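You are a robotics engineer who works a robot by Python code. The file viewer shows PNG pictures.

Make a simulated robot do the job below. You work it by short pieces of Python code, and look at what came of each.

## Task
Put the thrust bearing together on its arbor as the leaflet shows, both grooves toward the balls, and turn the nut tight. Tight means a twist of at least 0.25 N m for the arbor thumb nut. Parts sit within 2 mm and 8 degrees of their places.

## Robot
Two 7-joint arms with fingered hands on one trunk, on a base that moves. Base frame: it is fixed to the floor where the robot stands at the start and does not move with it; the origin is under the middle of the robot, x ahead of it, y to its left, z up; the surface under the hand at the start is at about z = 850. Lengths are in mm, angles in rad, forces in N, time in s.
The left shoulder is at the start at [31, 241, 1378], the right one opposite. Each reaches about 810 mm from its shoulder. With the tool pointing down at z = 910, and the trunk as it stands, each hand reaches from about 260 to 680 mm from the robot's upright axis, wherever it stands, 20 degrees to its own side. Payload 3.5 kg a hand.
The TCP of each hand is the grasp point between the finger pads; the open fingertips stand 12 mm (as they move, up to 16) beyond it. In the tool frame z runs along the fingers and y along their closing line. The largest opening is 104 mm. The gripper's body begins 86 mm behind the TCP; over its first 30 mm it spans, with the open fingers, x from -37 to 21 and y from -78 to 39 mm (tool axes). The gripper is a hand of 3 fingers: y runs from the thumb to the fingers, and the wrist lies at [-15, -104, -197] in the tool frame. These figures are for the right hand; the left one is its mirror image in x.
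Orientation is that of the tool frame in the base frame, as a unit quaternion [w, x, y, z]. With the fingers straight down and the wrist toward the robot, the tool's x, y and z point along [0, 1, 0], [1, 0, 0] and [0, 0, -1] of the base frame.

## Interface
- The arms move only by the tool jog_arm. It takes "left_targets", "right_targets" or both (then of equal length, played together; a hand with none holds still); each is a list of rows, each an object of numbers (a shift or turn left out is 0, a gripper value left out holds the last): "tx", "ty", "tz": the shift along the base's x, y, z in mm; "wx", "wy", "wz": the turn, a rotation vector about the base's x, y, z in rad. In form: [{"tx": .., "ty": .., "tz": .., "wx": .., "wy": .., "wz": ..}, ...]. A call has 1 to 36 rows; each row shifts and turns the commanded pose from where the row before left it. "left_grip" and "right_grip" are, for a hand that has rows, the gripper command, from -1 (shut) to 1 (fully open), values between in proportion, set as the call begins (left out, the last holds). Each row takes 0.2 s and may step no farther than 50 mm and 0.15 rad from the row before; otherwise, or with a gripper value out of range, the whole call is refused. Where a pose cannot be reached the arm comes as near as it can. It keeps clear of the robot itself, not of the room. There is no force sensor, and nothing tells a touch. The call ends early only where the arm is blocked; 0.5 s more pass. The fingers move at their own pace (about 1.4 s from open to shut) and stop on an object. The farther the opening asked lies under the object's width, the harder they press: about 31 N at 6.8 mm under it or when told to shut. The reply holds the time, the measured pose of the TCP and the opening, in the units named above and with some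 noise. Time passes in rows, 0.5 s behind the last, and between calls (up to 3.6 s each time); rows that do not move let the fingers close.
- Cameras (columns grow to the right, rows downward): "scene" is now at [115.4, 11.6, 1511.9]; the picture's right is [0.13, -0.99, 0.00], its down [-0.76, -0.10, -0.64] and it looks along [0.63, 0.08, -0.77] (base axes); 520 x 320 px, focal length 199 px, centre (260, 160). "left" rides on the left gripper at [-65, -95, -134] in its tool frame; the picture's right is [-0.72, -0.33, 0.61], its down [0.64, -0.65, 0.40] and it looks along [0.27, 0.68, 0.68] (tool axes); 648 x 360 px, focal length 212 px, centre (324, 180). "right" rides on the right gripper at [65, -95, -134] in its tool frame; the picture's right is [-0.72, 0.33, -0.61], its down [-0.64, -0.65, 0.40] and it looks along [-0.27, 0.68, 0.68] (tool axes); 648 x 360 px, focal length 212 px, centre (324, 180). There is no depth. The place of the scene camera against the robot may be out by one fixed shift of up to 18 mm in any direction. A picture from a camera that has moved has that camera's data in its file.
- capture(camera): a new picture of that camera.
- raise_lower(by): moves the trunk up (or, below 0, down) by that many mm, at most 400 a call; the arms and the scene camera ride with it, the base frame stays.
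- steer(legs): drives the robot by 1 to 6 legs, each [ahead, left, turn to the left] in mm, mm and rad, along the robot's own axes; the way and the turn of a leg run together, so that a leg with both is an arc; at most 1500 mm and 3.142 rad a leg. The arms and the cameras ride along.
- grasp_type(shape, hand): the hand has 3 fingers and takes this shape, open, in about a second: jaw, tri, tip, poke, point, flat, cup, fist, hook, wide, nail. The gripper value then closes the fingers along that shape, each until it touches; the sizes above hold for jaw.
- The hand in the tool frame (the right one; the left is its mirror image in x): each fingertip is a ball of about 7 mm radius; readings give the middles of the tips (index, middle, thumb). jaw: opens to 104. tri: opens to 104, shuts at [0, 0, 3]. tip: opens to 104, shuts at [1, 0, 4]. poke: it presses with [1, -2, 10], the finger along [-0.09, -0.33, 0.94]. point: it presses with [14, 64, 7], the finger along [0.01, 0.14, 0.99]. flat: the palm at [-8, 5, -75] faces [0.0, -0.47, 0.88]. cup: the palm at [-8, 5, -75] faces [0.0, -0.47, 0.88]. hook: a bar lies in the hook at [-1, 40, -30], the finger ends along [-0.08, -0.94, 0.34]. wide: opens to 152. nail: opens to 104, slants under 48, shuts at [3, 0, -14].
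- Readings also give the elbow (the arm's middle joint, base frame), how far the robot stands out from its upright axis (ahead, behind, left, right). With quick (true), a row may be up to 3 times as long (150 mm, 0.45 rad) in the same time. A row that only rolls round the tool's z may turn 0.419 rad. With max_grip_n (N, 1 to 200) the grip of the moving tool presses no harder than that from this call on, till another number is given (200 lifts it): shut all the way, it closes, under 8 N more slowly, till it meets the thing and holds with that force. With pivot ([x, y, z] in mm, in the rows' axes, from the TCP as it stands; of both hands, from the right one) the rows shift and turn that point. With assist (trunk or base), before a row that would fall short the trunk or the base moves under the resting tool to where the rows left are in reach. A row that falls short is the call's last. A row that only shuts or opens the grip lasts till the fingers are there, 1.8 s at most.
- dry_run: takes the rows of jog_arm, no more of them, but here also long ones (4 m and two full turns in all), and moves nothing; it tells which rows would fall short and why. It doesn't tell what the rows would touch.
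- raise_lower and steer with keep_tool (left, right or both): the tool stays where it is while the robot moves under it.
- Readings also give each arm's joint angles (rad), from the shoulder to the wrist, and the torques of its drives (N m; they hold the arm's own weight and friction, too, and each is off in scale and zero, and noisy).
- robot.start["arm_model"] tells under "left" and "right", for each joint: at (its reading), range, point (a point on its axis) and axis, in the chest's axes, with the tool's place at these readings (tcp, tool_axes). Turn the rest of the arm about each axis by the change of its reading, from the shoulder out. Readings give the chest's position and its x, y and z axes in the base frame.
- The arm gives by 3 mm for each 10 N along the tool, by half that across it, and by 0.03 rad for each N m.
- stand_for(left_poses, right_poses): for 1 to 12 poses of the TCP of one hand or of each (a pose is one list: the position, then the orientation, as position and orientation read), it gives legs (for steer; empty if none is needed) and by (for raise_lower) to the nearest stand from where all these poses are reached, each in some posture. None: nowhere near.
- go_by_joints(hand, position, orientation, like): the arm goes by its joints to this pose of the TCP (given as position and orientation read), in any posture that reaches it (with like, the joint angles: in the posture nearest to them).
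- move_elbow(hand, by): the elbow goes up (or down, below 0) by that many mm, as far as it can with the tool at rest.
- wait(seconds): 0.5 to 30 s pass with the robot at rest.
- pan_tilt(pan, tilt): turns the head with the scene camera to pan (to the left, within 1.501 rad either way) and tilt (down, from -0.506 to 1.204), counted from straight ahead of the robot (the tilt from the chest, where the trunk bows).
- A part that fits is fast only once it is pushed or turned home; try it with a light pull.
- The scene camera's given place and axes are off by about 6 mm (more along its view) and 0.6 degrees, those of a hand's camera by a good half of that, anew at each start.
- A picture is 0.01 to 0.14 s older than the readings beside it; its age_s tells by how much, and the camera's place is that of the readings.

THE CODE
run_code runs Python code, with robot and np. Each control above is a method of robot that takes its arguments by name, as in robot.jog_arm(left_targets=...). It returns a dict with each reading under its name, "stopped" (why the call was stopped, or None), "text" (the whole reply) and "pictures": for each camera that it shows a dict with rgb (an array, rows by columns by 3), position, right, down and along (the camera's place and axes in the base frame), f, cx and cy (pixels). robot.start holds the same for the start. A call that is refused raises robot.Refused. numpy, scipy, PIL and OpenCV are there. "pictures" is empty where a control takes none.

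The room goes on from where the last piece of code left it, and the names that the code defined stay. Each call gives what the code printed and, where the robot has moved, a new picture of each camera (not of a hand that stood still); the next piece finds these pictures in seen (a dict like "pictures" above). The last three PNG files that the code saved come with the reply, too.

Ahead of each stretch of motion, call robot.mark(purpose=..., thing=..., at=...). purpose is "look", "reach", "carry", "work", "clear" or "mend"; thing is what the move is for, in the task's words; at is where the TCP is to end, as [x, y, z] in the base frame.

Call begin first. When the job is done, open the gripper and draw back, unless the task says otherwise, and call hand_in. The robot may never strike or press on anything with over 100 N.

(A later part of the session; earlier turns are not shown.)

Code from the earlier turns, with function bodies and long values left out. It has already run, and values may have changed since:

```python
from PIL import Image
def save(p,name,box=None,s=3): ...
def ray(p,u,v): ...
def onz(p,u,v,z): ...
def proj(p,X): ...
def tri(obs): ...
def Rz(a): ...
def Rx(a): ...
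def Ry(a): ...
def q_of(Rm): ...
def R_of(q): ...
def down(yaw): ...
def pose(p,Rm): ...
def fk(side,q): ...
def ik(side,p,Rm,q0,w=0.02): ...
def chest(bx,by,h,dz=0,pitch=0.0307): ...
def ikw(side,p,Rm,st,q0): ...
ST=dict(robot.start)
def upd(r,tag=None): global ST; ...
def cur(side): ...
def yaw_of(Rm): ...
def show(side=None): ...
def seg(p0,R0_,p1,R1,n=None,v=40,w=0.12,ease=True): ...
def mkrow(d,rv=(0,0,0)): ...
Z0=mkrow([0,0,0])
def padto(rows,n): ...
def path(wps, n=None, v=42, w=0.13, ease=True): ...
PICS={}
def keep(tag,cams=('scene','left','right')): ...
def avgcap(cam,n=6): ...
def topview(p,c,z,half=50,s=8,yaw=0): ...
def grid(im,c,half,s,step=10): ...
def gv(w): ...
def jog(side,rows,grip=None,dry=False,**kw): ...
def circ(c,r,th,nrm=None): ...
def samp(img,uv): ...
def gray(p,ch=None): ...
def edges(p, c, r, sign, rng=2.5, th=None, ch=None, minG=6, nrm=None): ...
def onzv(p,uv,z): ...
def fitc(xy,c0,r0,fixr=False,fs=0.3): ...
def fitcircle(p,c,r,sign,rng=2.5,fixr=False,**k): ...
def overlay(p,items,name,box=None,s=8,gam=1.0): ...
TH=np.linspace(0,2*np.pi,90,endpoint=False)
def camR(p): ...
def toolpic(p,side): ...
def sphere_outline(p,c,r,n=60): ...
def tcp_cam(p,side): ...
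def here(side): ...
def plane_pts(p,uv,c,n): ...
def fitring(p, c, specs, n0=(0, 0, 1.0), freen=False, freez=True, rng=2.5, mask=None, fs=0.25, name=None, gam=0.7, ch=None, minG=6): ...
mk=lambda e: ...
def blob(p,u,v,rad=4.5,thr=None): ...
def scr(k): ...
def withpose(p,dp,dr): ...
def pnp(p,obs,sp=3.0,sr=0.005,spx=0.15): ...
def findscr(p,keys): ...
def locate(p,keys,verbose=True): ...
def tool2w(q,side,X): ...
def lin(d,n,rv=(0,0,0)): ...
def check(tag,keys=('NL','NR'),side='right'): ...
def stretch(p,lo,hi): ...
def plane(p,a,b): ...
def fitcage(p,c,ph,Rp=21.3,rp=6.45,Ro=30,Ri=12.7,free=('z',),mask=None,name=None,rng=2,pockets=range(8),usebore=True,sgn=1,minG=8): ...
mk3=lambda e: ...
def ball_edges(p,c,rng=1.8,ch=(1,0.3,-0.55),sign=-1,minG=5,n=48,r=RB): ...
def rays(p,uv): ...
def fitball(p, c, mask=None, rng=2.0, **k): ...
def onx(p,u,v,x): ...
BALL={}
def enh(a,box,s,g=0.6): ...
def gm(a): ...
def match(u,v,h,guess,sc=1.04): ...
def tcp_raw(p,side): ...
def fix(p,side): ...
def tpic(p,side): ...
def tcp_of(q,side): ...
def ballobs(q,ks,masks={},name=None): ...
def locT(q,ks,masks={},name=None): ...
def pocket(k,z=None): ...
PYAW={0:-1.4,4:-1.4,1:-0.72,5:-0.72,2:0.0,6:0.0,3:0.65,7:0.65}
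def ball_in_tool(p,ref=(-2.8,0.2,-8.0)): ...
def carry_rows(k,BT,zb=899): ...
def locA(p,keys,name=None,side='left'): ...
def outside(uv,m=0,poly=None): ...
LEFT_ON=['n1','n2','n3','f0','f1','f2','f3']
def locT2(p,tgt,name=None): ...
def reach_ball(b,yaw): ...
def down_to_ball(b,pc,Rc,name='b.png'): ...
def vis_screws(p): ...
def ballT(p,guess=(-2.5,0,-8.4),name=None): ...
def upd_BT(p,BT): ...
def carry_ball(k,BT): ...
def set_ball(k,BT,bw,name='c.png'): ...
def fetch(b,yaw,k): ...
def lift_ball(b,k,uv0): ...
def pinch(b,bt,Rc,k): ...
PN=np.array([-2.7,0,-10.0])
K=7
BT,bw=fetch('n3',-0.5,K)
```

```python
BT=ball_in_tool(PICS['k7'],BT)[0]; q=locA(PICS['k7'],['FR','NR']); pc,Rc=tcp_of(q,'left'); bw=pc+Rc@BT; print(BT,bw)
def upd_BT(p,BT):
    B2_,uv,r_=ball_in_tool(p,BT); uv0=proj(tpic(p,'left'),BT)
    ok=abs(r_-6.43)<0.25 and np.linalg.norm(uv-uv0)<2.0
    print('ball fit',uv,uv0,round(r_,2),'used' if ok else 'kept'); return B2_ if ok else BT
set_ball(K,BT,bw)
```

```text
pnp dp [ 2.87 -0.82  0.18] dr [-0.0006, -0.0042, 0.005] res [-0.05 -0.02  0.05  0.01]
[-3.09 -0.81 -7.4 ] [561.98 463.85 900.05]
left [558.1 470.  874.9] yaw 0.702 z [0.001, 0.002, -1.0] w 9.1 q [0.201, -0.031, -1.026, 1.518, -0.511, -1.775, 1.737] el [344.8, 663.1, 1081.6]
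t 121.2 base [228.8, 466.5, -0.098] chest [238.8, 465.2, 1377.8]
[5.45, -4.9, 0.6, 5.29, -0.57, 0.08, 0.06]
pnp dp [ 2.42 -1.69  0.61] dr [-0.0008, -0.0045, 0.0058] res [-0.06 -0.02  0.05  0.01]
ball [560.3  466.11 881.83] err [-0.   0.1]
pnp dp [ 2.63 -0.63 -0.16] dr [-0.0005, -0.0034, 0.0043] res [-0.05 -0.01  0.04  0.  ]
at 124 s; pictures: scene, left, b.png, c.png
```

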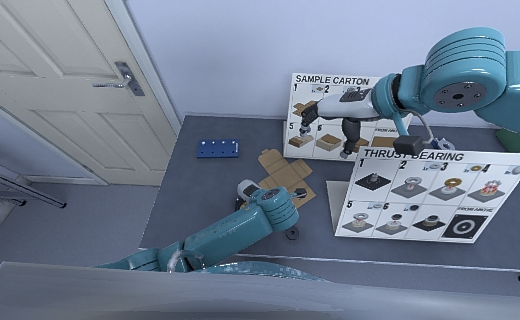

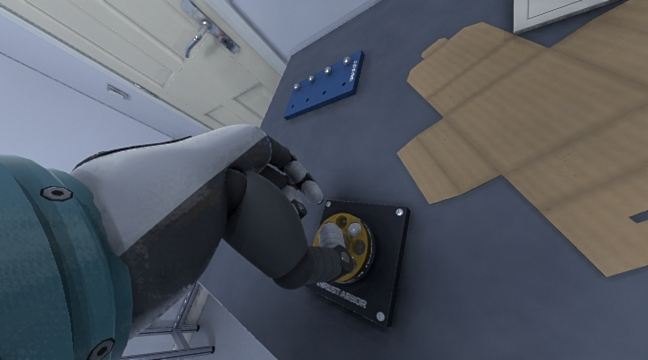

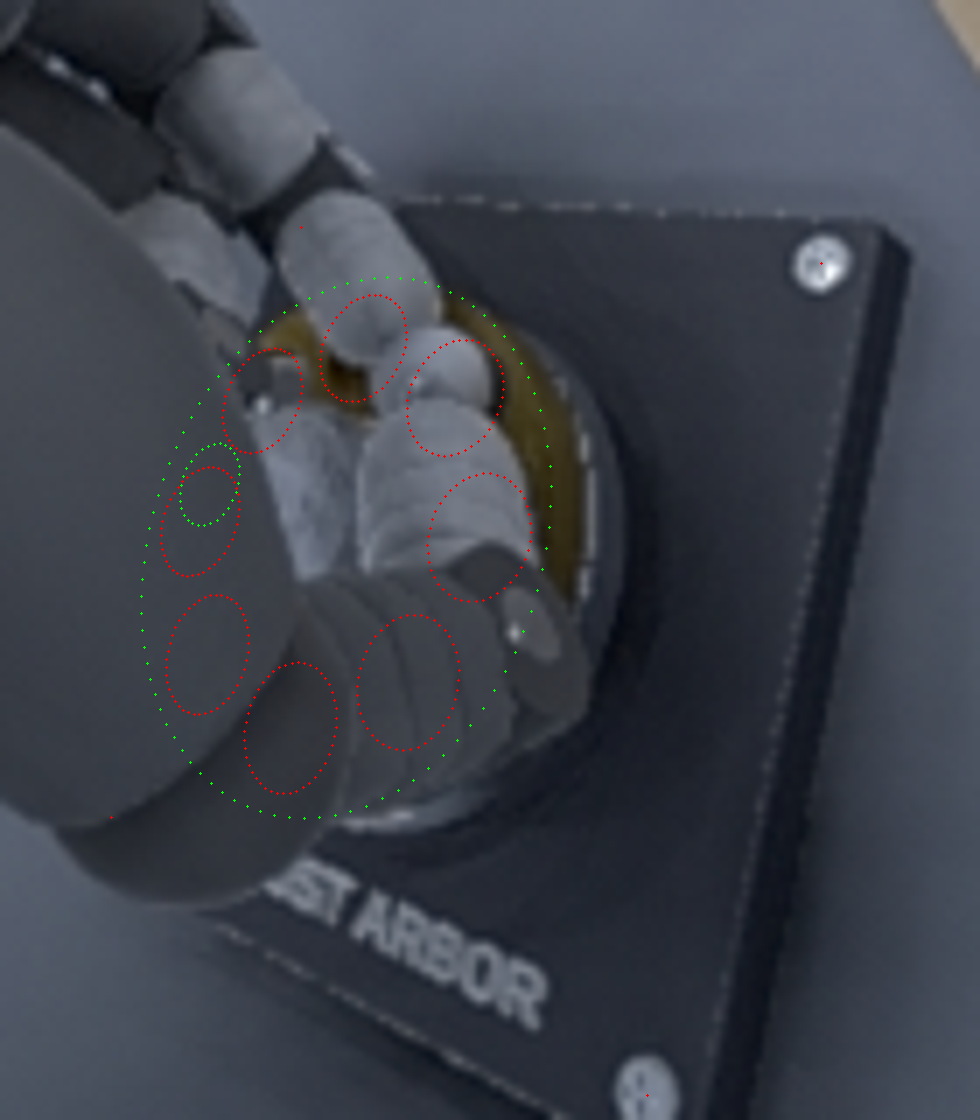

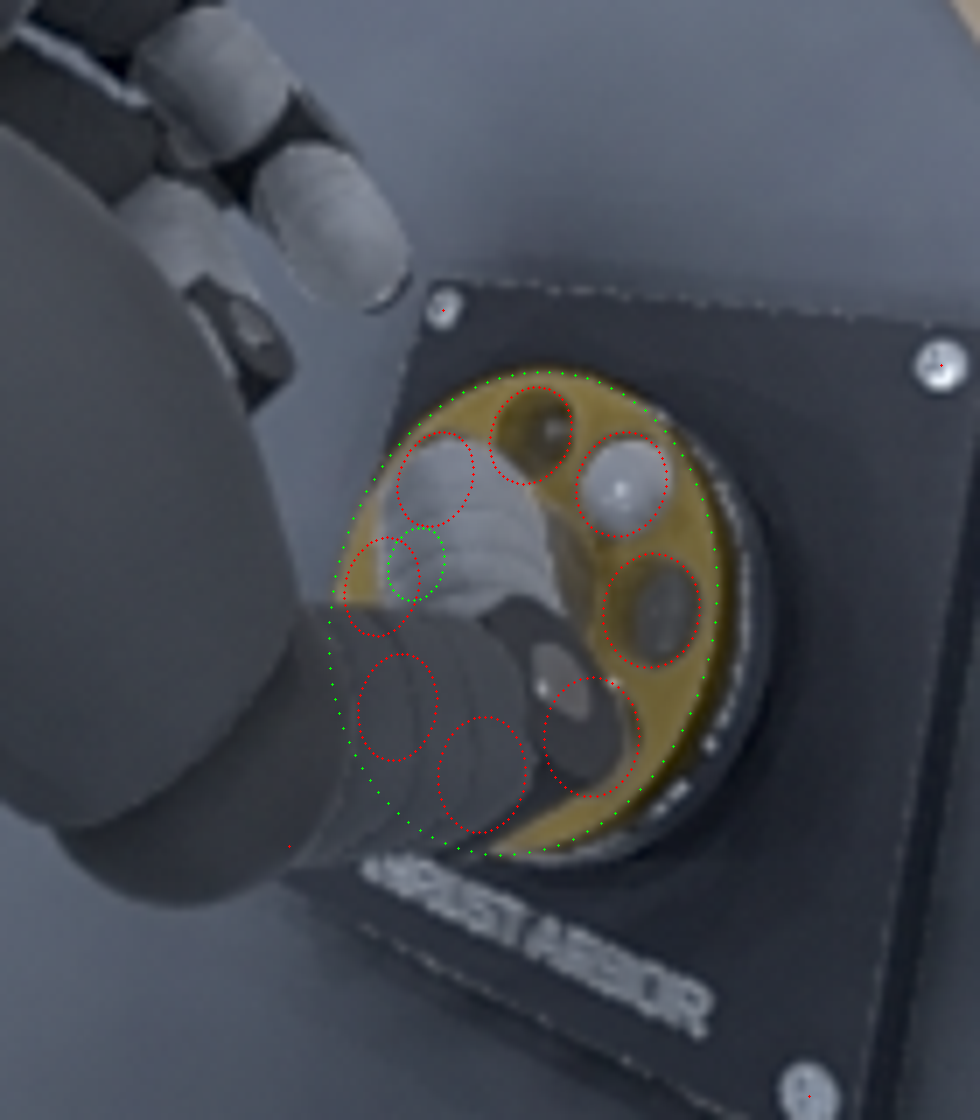

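```python
K=2; PYAW[2]=PYAW[6]=0.05
BT,bw=fetch('f0',-0.25,K)
```

```text
every row is in reach
left [829.8 542.6 872. ] yaw -0.249 z [-0.002, -0.004, -1.0] w 23.3 q [0.798, 0.166, -0.953, 0.775, 0.417, -0.675, 0.513] el [504.1, 709.4, 1170.0]
t 126.1 base [228.8, 466.5, -0.098] chest [238.8, 465.1, 1378.1]
pnp dp [ 0.64  0.08 -0.93] dr [-0.0017, 0.0001, 0.0002] res [-0.02  0.    0.02 -0.  ]
[829.22 544.28 871.39] ball in tool [-2.14  0.12  9.5 ]
left [830.6 543.3 852.8] yaw -0.248 z [0.001, -0.004, -1.0] w 23.4 q [0.81, 0.112, -0.953, 0.628, 0.433, -0.581, 0.473] el [506.0, 695.0, 1174.6]
t 127.1 base [228.8, 466.5, -0.098] chest [238.6, 465.2, 1378.1]
[[-2.8, 17.4, -14.6], [9.2, -3.8, -47.6], [-1.9, -20.5, -15.6]] [12.2, -0.51, 1.76, 3.38, -0.15, 0.48, 0.08]
pnp dp [ 0.35  0.76 -0.01] dr [-0.0039, -0.0002, 0.0001] res [ 0.05 -0.03 -0.26  0.07  0.21 -0.03]
[829.21 544.51 853.05] ball in tool [-2.48  0.2  -8.83] [324.22 213.9 ]
closed 10.5 [[-4.4, 9.6, -15.4], [9.0, -4.1, -50.6], [-2.7, -12.8, -15.4]] [325.  213.1] 6.398092835430563
lifted 6.8 [[-4.0, 8.9, -14.4], [8.8, -3.3, -57.3], [-2.0, -14.2, -15.5]] [326.37 215.13] 6.5088488232764625 [-3.02 -0.89 -7.38]
every row is in reach
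left [544.7 505.8 890.9] yaw 0.048 z [-0.0, 0.008, -1.0] w 6.8 q [0.169, 0.344, -1.11, 1.927, -0.344, -1.494, 1.279] el [342.1, 776.8, 1085.9]
t 132.8 base [228.8, 466.5, -0.098] chest [238.8, 465.3, 1377.4]
['NL', 'FR', 'NR']
pnp dp [ 1.18 -1.32 -1.  ] dr [-0.0041, -0.0034, 0.0061] res [ 0.05  0.01 -0.05 -0.02 -0.    0.01]
ball fit [327.26 215.23] [326.37 215.13] 6.58 used
[-3.46 -1.18 -6.95] ball [543.95 502.01 898.21] pocket [543.13 501.51 877.2 ]
at 133 s; pictures: scene, left, b.png, a.png
```

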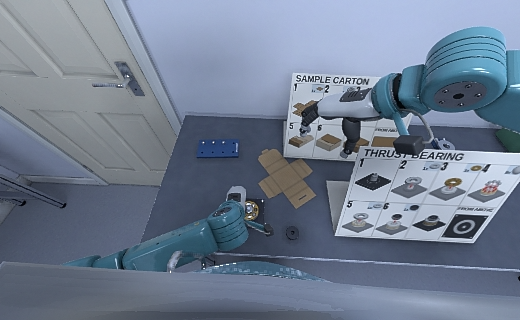

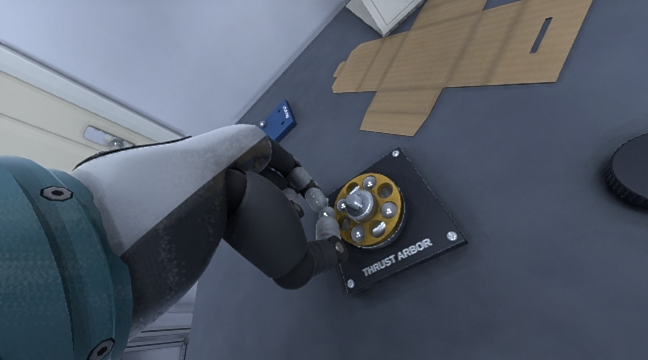

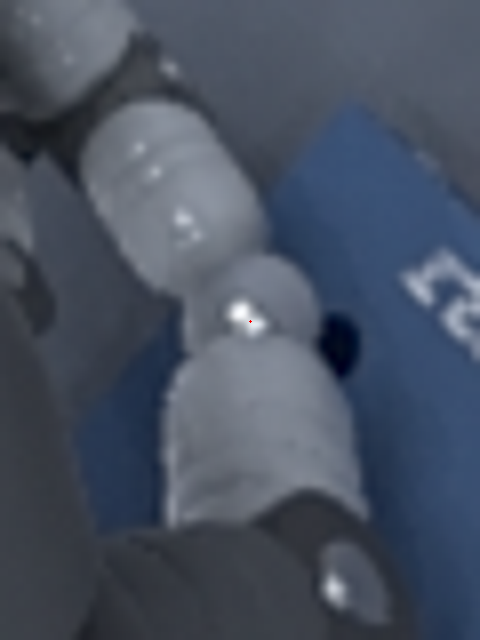

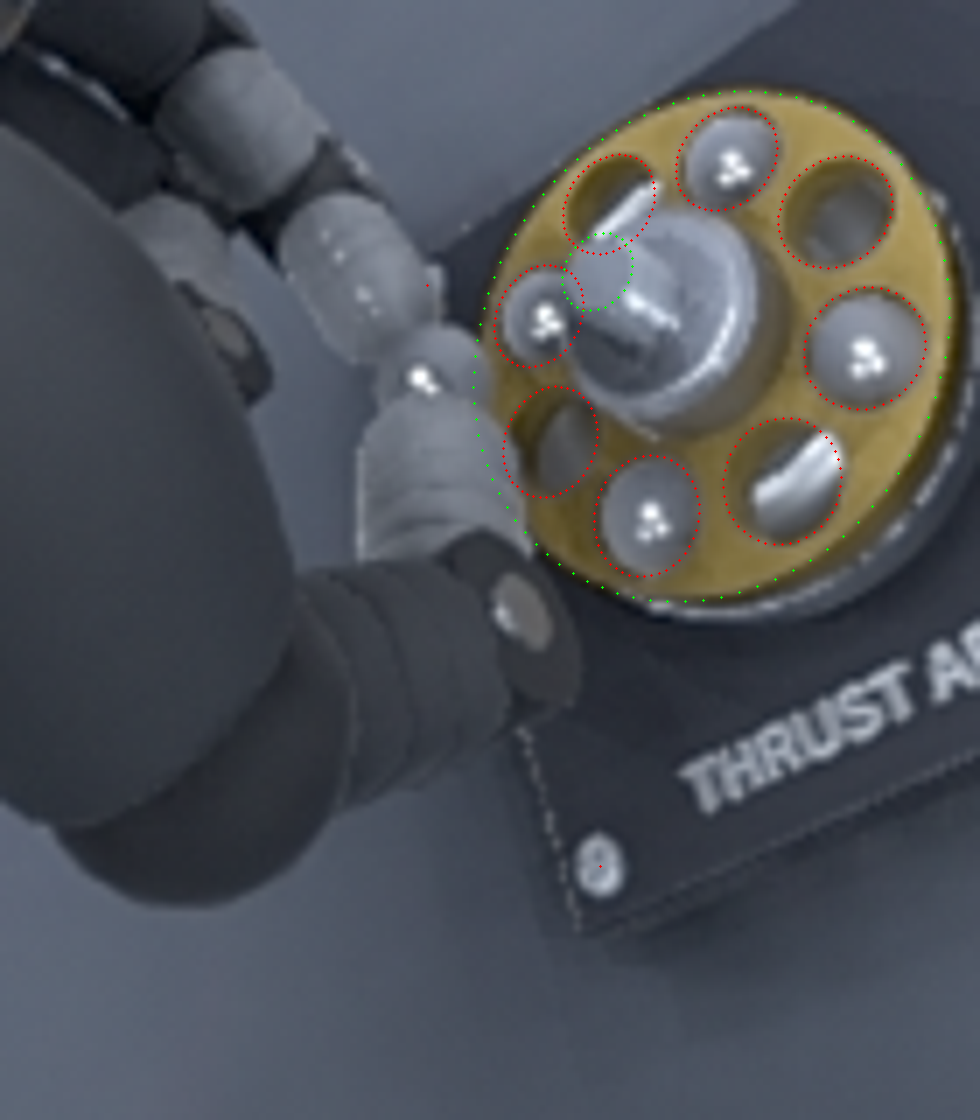

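```python
set_ball(K,BT,bw)
```

```text
left [543.3 505.  876.6] yaw 0.048 z [-0.002, 0.01, -1.0] w 6.8 q [0.159, 0.337, -1.114, 1.878, -0.358, -1.45, 1.3] el [337.0, 773.8, 1088.0]
t 133.7 base [228.8, 466.5, -0.098] chest [238.9, 465.2, 1377.4]
[4.46, -1.79, 1.43, 5.14, -0.66, 0.38, 0.12]
pnp dp [ 1.23 -1.74  0.85] dr [-0.002, -0.0046, 0.0058] res [ 0.02 -0.04 -0.11  0.01  0.06  0.02]
ball [542.47 500.79 883.63] err [0.65 0.72]
pnp dp [ 0.91  0.03 -0.44] dr [-0.0018, -0.0024, 0.0066] res [ 0.03 -0.01 -0.07  0.01  0.02 -0.  ]
at 136 s; pictures: scene, left, b.png, c.png
```

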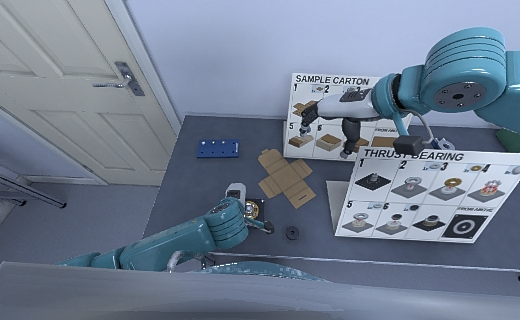

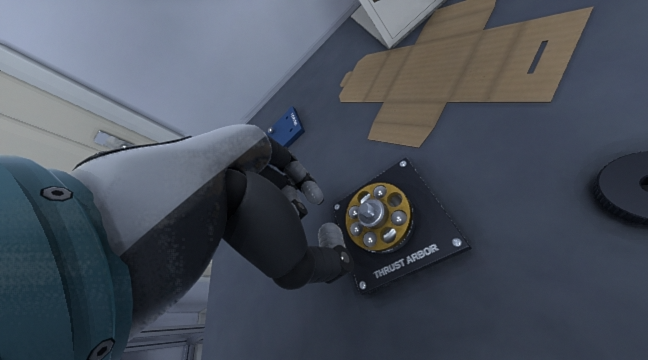

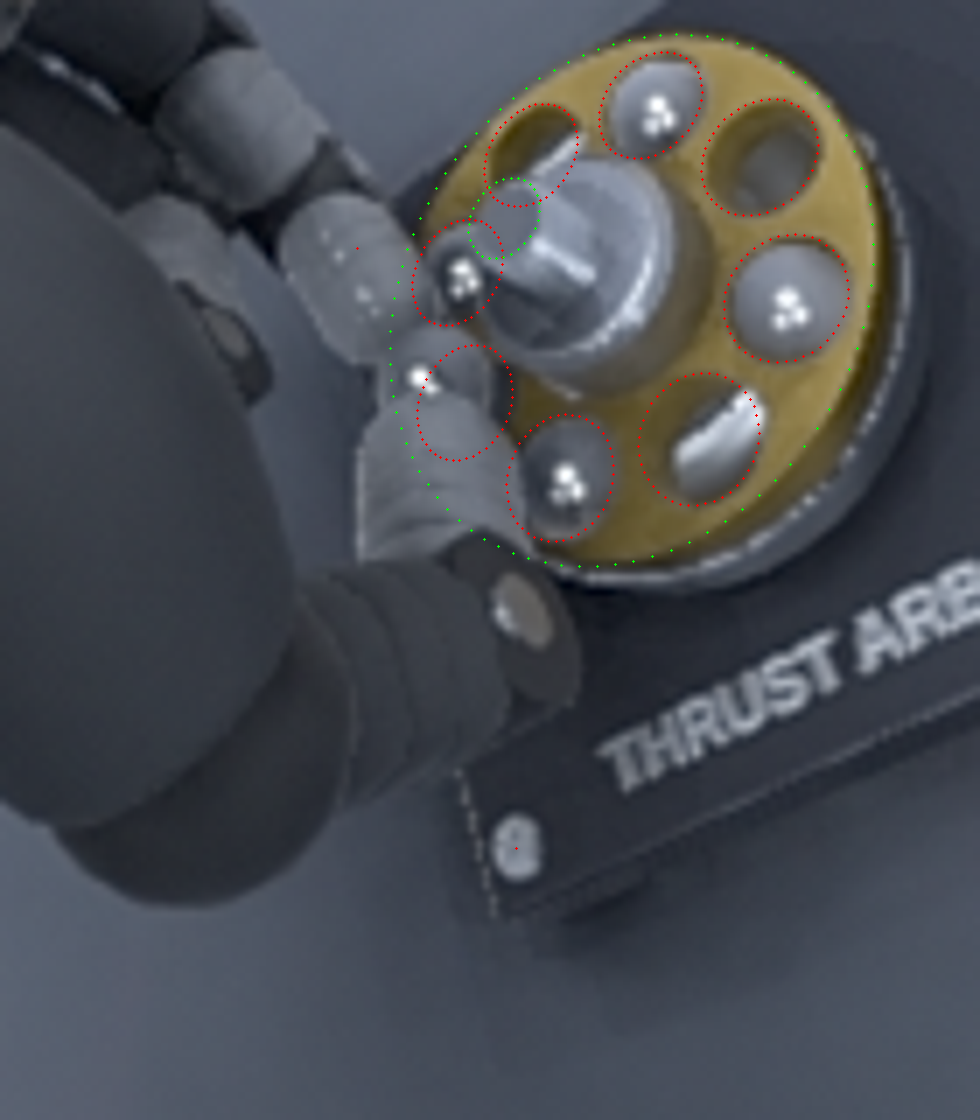

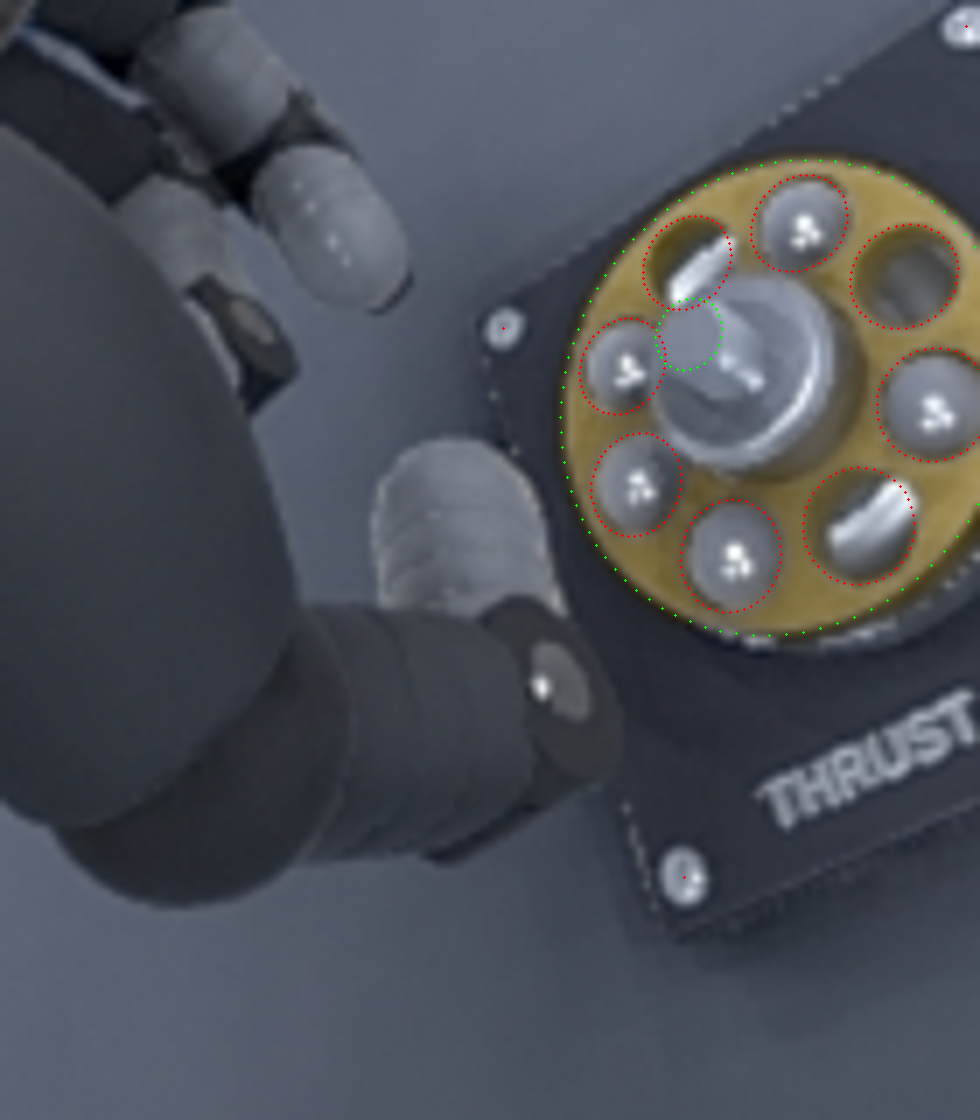

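```python
def dimple(q,k,z):
    X=np.r_[BALL[k][:2],z]; c,r_,m,e=fitcircle(q,X,3.2,1,rng=2.5,ch=[0,0.4,0.6],th=TH[::3]); return proj(q,c),r_,m
for t,ks,ds in (('g_n2',['n2','f0','f1'],['n0','n1']),('g_n3',['n3','f0','f1','f2'],['n0','n1','n2'])):
    q=locT(fix(PICS[t],'left'),ks,{ks[0]:lambda e:e[:,1]<218.5})
    for k in ds:
        uv,r_,m=dimple(q,k,856.5); print(k,round(r_,2),[onz(q,*uv,z)[:2]-BALL[k][:2] for z in(855.5,856.5,857.5)])
def locT2(p,tgt,name=None):
    q=fix(p,'left'); uv0=proj(q,BALL[tgt])
    ks=[tgt]+[k for k in LEFT_ON if k!=tgt and outside(proj(q,BALL[k]),9)[0] and proj(q,BALL[k])[1]<348]
    obs=ballobs(q,ks,{tgt:lambda e:e[:,1]<min(uv0[1]+4.5,222.5)},name)
    q1=pnp(q,obs,sp=2.0,sr=0.005,spx=0.2)[0]
    for k in BALL:
        X=np.r_[BALL[k][:2],ZD]
        if k not in LEFT_ON and outside(proj(q1,X),7)[0] and proj(q1,X)[1]<350:
            uv,r_,m=dimple(q1,k,ZD)
            if abs(r_-3.2)<0.5 and m<0.25: obs.append((X,uv))
    q2,x,res=pnp(q,obs,sp=2.0,sr=0.005,spx=0.25); print(len(obs),'pnp dp',x[:3],'dr',np.round(x[3:],4).tolist(),'res',np.abs(res).max()); return q2
```

```text
pnp dp [0.05 0.14 0.73] dr [-0.0, -0.0004, -0.0012] res [-0.03  0.04 -0.03  0.02  0.07 -0.06]
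n0 3.64 [array([ 0.7 , -0.56]), array([-0.16,  0.02]), array([-1.03,  0.6 ])]
n1 3.69 [array([ 0.83, -0.3 ]), array([-0.04, -0.04]), array([-0.91,  0.23])]
pnp dp [-0.09 -0.17 -0.16] dr [-0.0005, -0.0002, 0.0005] res [ 0.01  0.01 -0.1  -0.06  0.19  0.13 -0.1  -0.08]
n0 3.67 [array([ 0.8 , -0.81]), array([-0.05,  0.09]), array([-0.9 ,  0.98])]
n1 3.67 [array([ 0.81, -0.55]), array([-0.05,  0.03]), array([-0.91,  0.6 ])]
n2 3.65 [array([ 0.95, -0.3 ]), array([ 0.09, -0.03]), array([-0.77,  0.23])]
at 136 s; pictures: none, as the robot has not moved
```

```python
ZD=856.5
def locT2(p,tgt,name=None):
    q=fix(p,'left'); uv0=proj(q,BALL[tgt])
    ks=[tgt]+[k for k in LEFT_ON if k!=tgt and outside(proj(q,BALL[k]),9)[0] and proj(q,BALL[k])[1]<348]
    obs=ballobs(q,ks,{tgt:lambda e:e[:,1]<min(uv0[1]+4.5,222.5)},name)
    q1=pnp(q,obs,sp=2.0,sr=0.005,spx=0.2)[0]
    for k in BALL:
        X=np.r_[BALL[k][:2],ZD]
        if k not in LEFT_ON and outside(proj(q1,X),7)[0] and proj(q1,X)[1]<350:
            try: uv,r_,m=dimple(q1,k,ZD)
            except Exception: continue
            if abs(r_-3.66)<0.35 and m<0.25: obs.append((X,uv))
    q2,x,res=pnp(q,obs,sp=2.0,sr=0.005,spx=0.2); print(len(obs),'pnp dp',x[:3],'dr',np.round(x[3:],4).tolist(),'res',np.abs(res).max()); return q2
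PN=np.array([-2.2,0,-10.5])
K=6
BT,bw=fetch('f1',-0.25,K)
```

```text
every row is in reach
left [830.9 583.3 870.5] yaw -0.251 z [0.001, -0.002, -1.0] w 23.0 q [0.784, 0.264, -0.967, 0.831, 0.496, -0.654, 0.463] el [501.9, 738.7, 1171.8]
t 138.6 base [228.8, 466.5, -0.098] chest [239.6, 465.9, 1378.5]
6 pnp dp [ 0.18 -0.51 -0.24] dr [-0.0017, -0.0014, 0.0011] res 0.2283130062140799
[830.82 583.64 870.34] ball in tool [-1.83 -1.12  8.43]
left [829.7 583.8 852.1] yaw -0.248 z [0.004, -0.002, -1.0] w 23.4 q [0.782, 0.223, -0.969, 0.726, 0.503, -0.579, 0.435] el [501.7, 727.3, 1172.5]
t 139.6 base [228.8, 466.5, -0.098] chest [239.4, 465.9, 1378.5]
[[-2.7, 17.9, -13.4], [8.4, -3.8, -47.5], [-1.7, -19.3, -15.1]] [11.54, -0.67, 1.98, 2.68, 0.0, 0.46, -0.05]
7 pnp dp [-0.25 -0.16  0.17] dr [-0.0001, -0.0059, 0.0001] res 0.185692452917408
[829.34 584.38 852.76] ball in tool [-2.17  0.62 -9.14] [323.49 213.6 ]
closed 9.7 [[-4.2, 10.1, -13.9], [8.4, -3.8, -50.4], [-2.7, -13.6, -15.2]] [324.06 214.37] 6.355998193336145
lifted 8.4 [[-2.3, 10.1, -14.4], [7.9, -2.6, -56.9], [-1.5, -13.4, -15.0]] [324.21 215.05] 6.465488128686483 [-1.87 -0.3  -8.39]
every row is in reach
left [543.8 461.1 891.1] yaw 0.048 z [-0.001, 0.001, -1.0] w 8.3 q [0.22, 0.218, -1.162, 1.815, -0.365, -1.52, 1.311] el [353.6, 735.0, 1083.2]
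t 145.8 base [228.8, 466.5, -0.098] chest [238.6, 465.5, 1378.1]
['NL', 'FR', 'NR']
pnp dp [ 0.79 -1.44  0.14] dr [-0.002, -0.0037, 0.005] res [ 0.02 -0.01 -0.08  0.01  0.05  0.  ]
ball fit [324.44 215.1 ] [324.21 215.05] 6.53 used
[-1.97 -0.38 -8.27] ball [545.11 459.17 899.04] pocket [545.67 459.09 877.2 ]
at 146 s; pictures: scene, left, b.png, a.png
```

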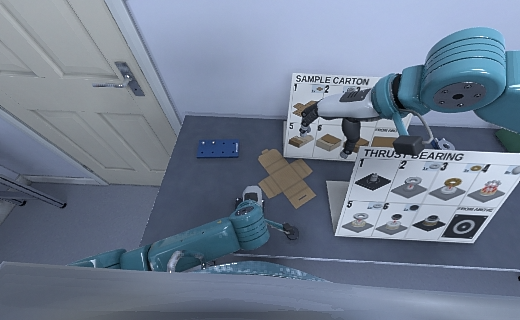

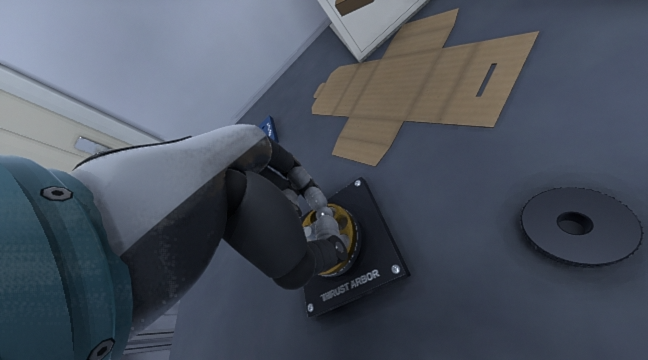

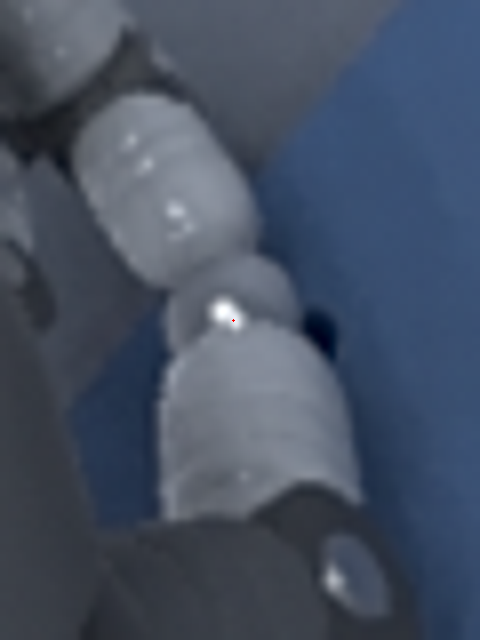

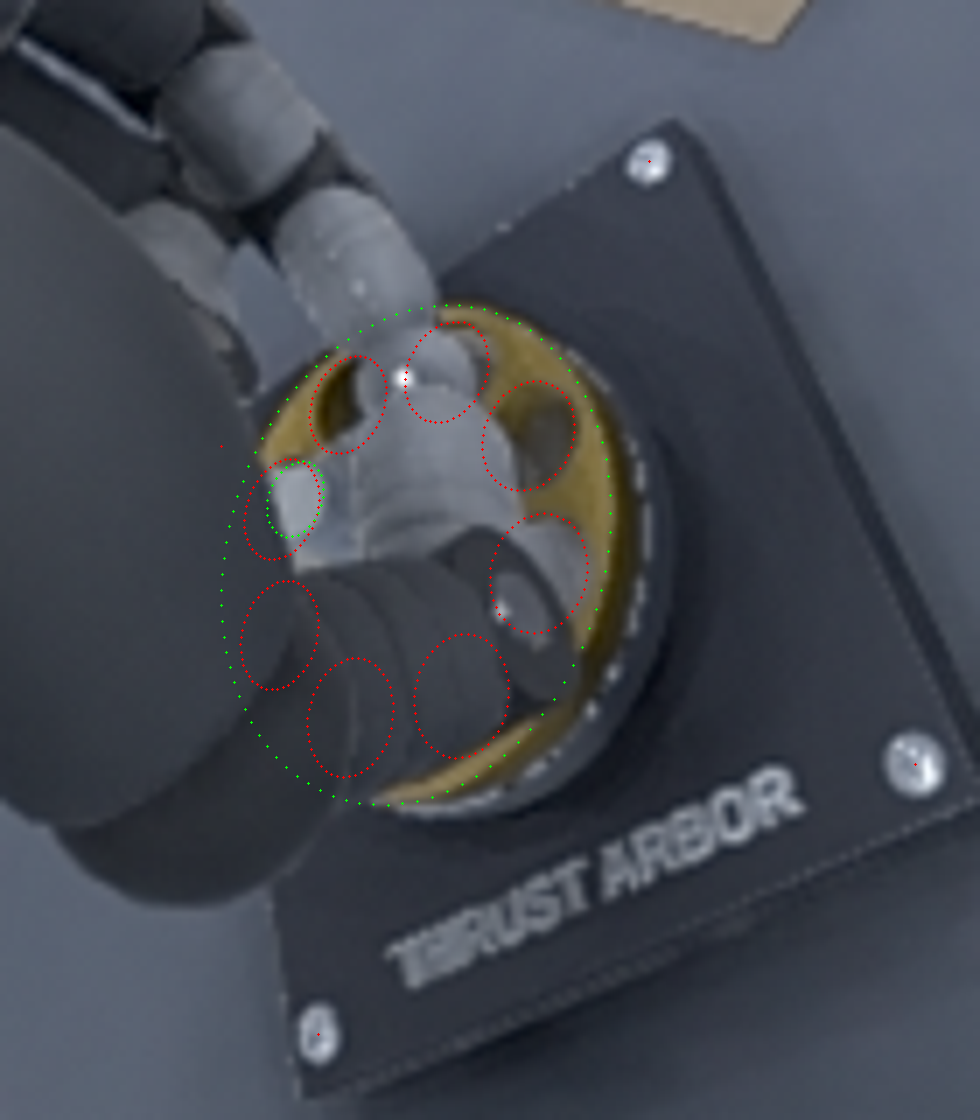

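```python
set_ball(K,BT,bw)
```

```text
left [547.2 460.4 877.7] yaw 0.048 z [-0.001, 0.001, -1.0] w 8.3 q [0.215, 0.215, -1.164, 1.768, -0.372, -1.478, 1.328] el [351.6, 735.9, 1084.7]
t 146.7 base [228.8, 466.5, -0.098] chest [238.6, 465.4, 1378.1]
[4.92, -3.49, 1.35, 5.28, -0.64, 0.4, 0.08]
pnp dp [ 1.56 -1.04 -0.19] dr [-0.0029, -0.0021, 0.0084] res [ 0.03  0.04 -0.03  0.   -0.   -0.04]
ball [546.26 459.54 885.81] err [-0.58 -0.45]
pnp dp [ 1.38 -1.68  0.3 ] dr [-0.0033, -0.003, 0.0064] res [ 0.04  0.02 -0.05 -0.01  0.01 -0.02]
at 149 s; pictures: scene, left, b.png, c.png
```

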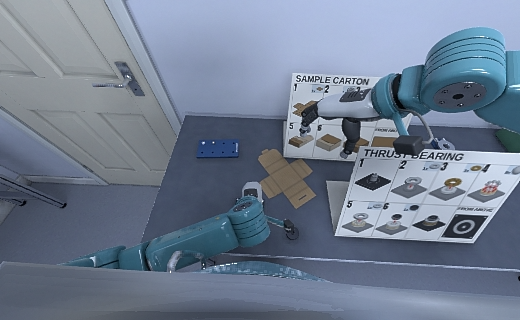

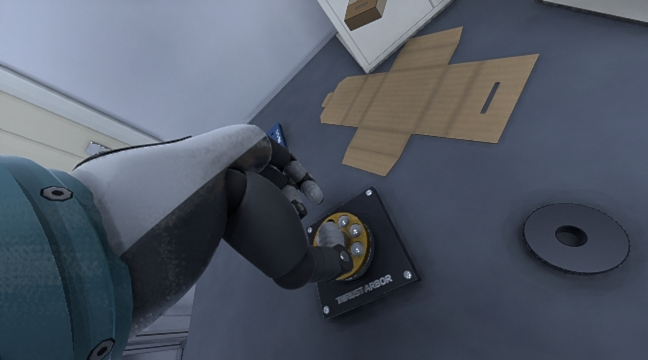

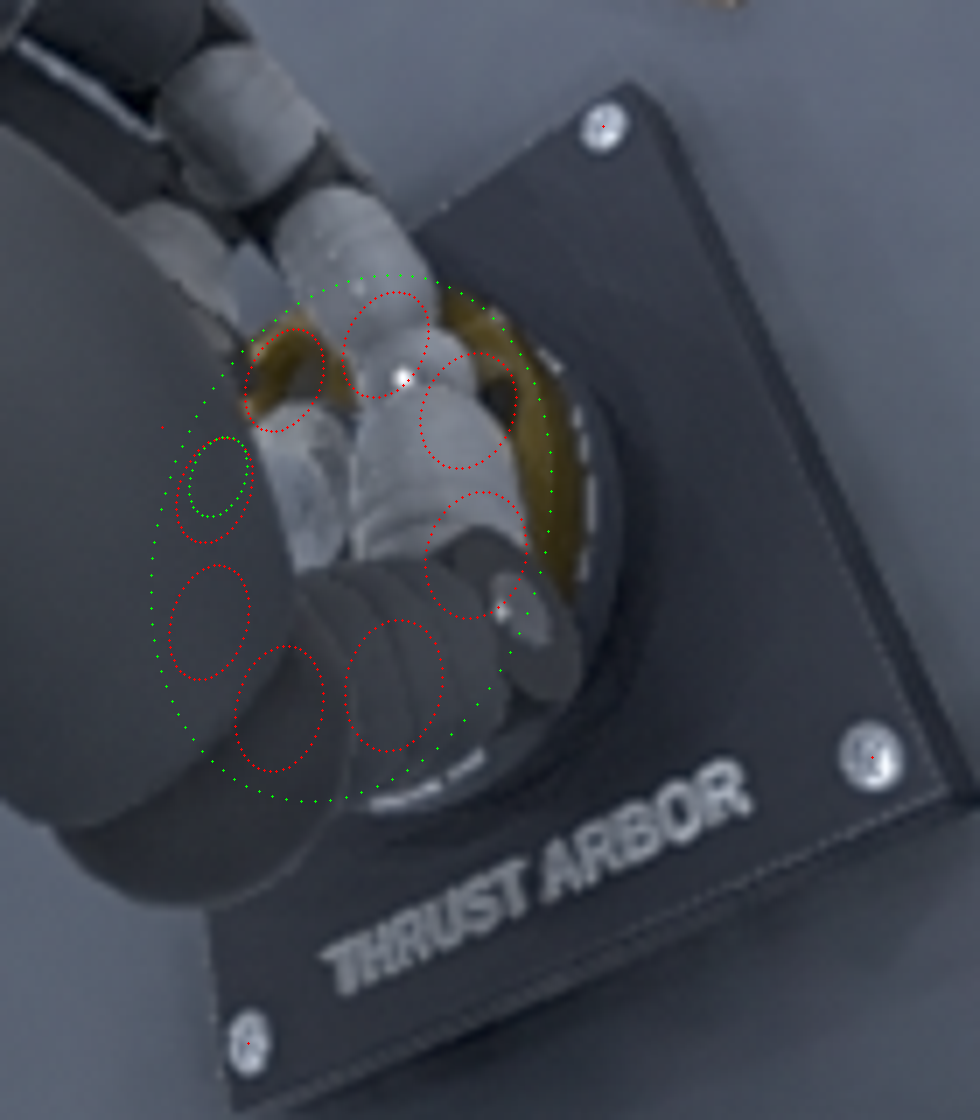

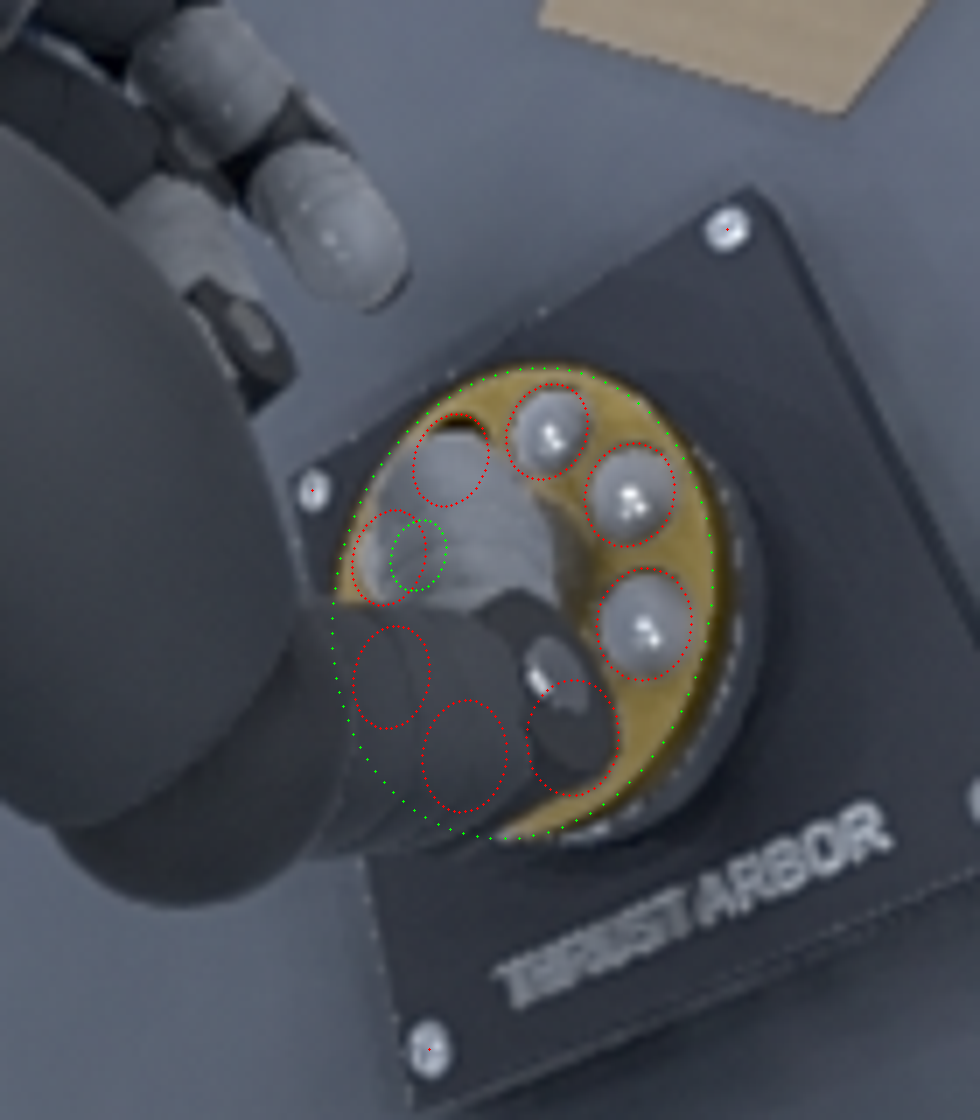

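```python
K=0; PYAW[0]=PYAW[4]=-1.45
BT,bw=fetch('f2',-0.3,K)
```

```text
every row is in reach
left [831.2 622.4 872.6] yaw -0.297 z [0.002, 0.001, -1.0] w 23.2 q [0.782, 0.372, -0.991, 0.883, 0.646, -0.621, 0.328] el [501.3, 770.2, 1172.5]
t 151.7 base [228.8, 466.5, -0.098] chest [238.8, 465.3, 1377.6]
7 pnp dp [-0.24  0.13  0.1 ] dr [-0.0018, -0.0013, 0.001] res 0.16150426337313206
[831.12 623.93 871.42] ball in tool [-2.13 -0.73  9.52]
left [832.1 622.4 853.2] yaw -0.297 z [0.007, 0.0, -1.0] w 23.3 q [0.784, 0.321, -0.995, 0.761, 0.674, -0.545, 0.274] el [500.8, 755.2, 1171.3]
t 152.7 base [228.8, 466.5, -0.098] chest [238.2, 465.3, 1377.7]
[[-2.1, 18.2, -13.9], [9.0, -5.3, -47.1], [-2.1, -18.9, -14.8]] [11.37, 1.46, 2.45, 3.06, -0.1, 0.38, 0.1]
7 pnp dp [1.04 0.98 0.38] dr [-0.0008, -0.0049, 0.0009] res 0.22207685714749914
[831.03 623.95 852.58] ball in tool [-2.05 -0.52 -9.34] [323.71 214.77]
closed 11.1 [[-3.6, 8.9, -14.3], [8.9, -4.0, -47.7], [-1.6, -16.4, -14.8]] [323.38 217.04] 6.484372151892174
Traceback (most recent call last):
  File "code82", line 3, in <module>
    BT,bw=fetch('f2',-0.3,K)
          ~~~~~^^^^^^^^^^^^^
  File "code71", line 8, in fetch
    BT=pinch(b,bt,Rc,k)
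  File "code73", line 13, in pinch
    assert np.linalg.norm(uv-[324.2,214.3])<2.3 and 5<ST['left_grip_width']<13
           ^^^^^^^^^^^^^^^^^^^^^^^^^^^^^^^^^^^^^^^^^^^^^^^^^^^^^^^^^^^^^^^^^^^
AssertionError
at 154 s; pictures: scene, left, a.png
```

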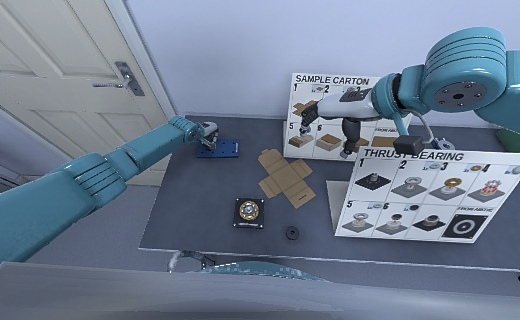

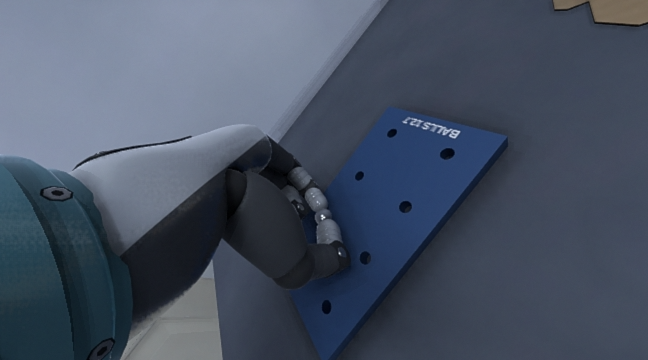

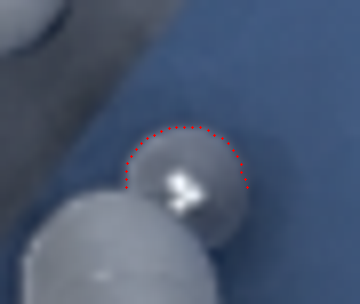

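```python
ims=[overlay(tpic(PICS[t],'left'),[(np.zeros((1,2)),(0,0,0))],None,box=(300,185,350,245),s=13,gam=0.7) for t in('c_f1','c_n2','c_f2')]
Image.fromarray(np.hstack(ims)).save('a.png'); print(ST['left_joint torques'],ST['left_position'])
```

```text
[10.72, 1.14, 2.08, 2.08, -0.08, 0.28, 0.0] [832.2, 622.1, 853.2]
at 154 s; pictures: a.png
```

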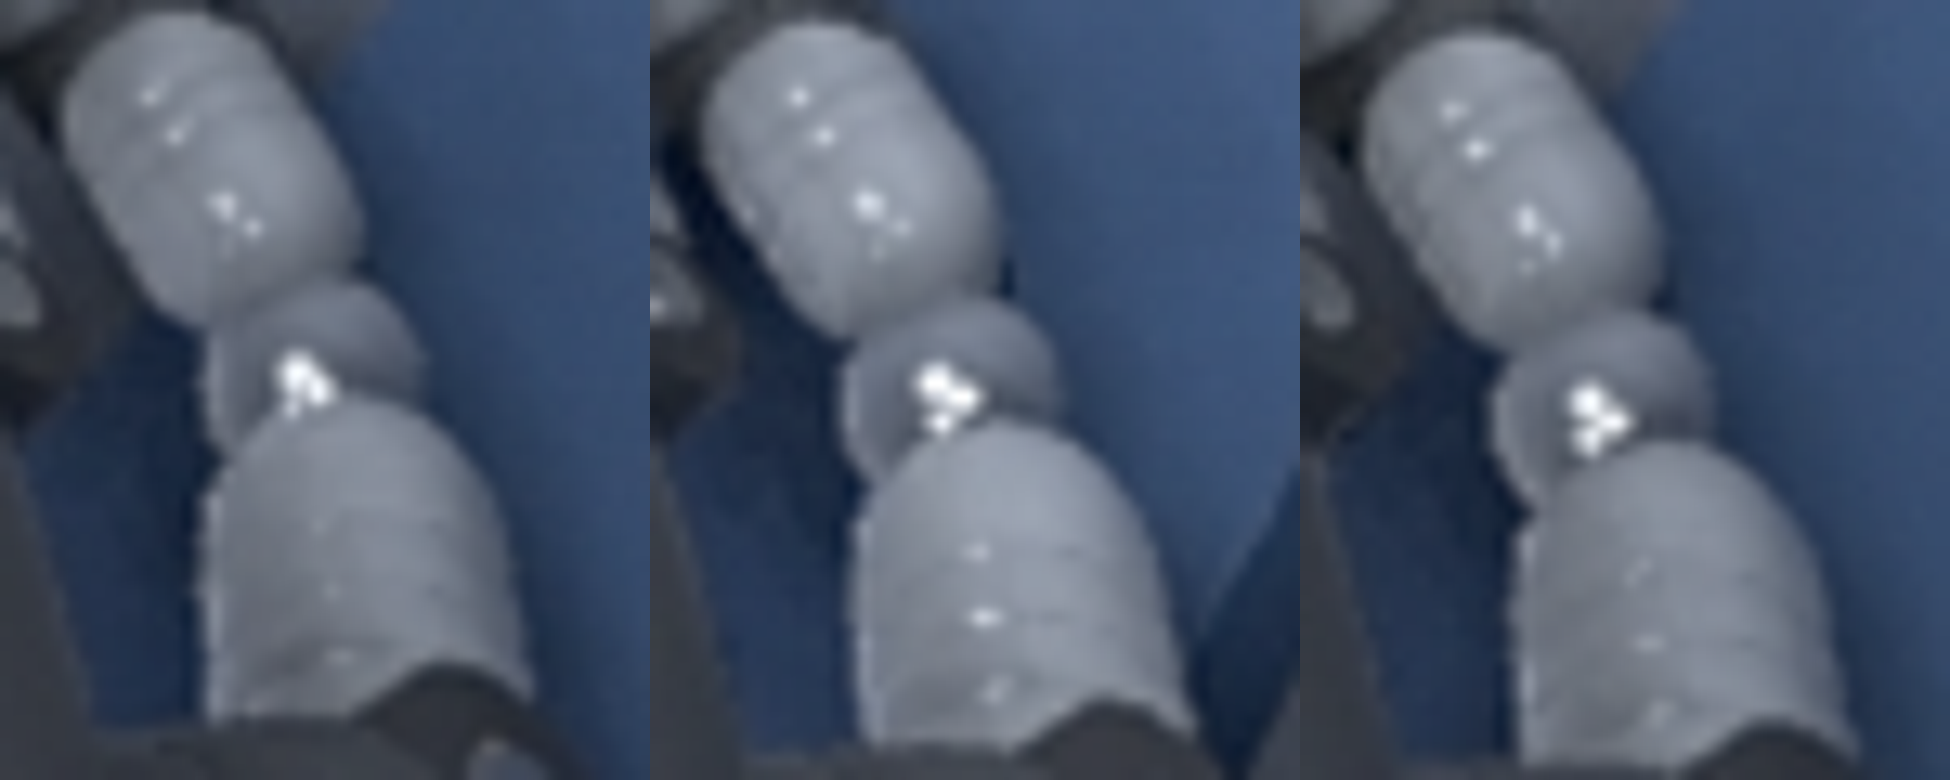

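```python
def lift_ball(b,k,uv0):
    robot.mark(purpose="carry",thing="ball into a pocket of the cage",at=(pocket(k,883)-down(PYAW[k])@np.array([-2.8,0,-8])).tolist())
    jog('left',[mkrow([0,0,z]) for z in(0.8,0.8,0.6,1.2,3,6)])
    p=PICS['l_'+b]=avgcap('left',3); BT,uv,r_=ball_in_tool(p,(-2.3,-0.3,-8.3)); print('lifted',ST['left_grip_width'],ST['left_fingertips'],uv,r_,BT)
    overlay(tpic(p,'left'),[(uv[None],(255,0,0))],'b.png',box=(295,175,355,255),s=8,gam=0.7)
    assert np.linalg.norm(uv-[324.7,214.9])<2.2 and 6<ST['left_grip_width']<13 and abs(r_-6.43)<0.3
    LEFT_ON.remove(b); return BT
BT=lift_ball('f2',K,None)
BT,bw=carry_ball(K,BT)
```

```text
lifted 8.1 [[-2.9, 8.4, -13.7], [8.9, -3.1, -57.2], [-3.8, -13.5, -15.0]] [323.5  216.06] 6.49880415128711 [-1.07 -0.74 -8.57]
every row is in reach
left [566.8 477.8 892.5] yaw -1.455 z [0.0, 0.0, -1.0] w 8.0 q [0.684, 0.583, -1.372, 1.714, 0.97, -0.735, -0.325] el [462.5, 829.1, 1167.9]
t 158.9 base [228.8, 466.5, -0.098] chest [240.2, 465.7, 1375.9]
['NL', 'FL', 'NR']
pnp dp [ 0.9   0.96 -1.29] dr [-0.0036, 0.005, 0.005] res [-0.03  0.03  0.08  0.02 -0.04 -0.06]
ball fit [323.42 216.11] [323.5  216.06] 6.48 used
[-1.01 -0.75 -8.6 ] ball [565.82 480.22 899.86] pocket [565.61 481.57 877.2 ]
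at 159 s; pictures: scene, left, b.png, a.png
```

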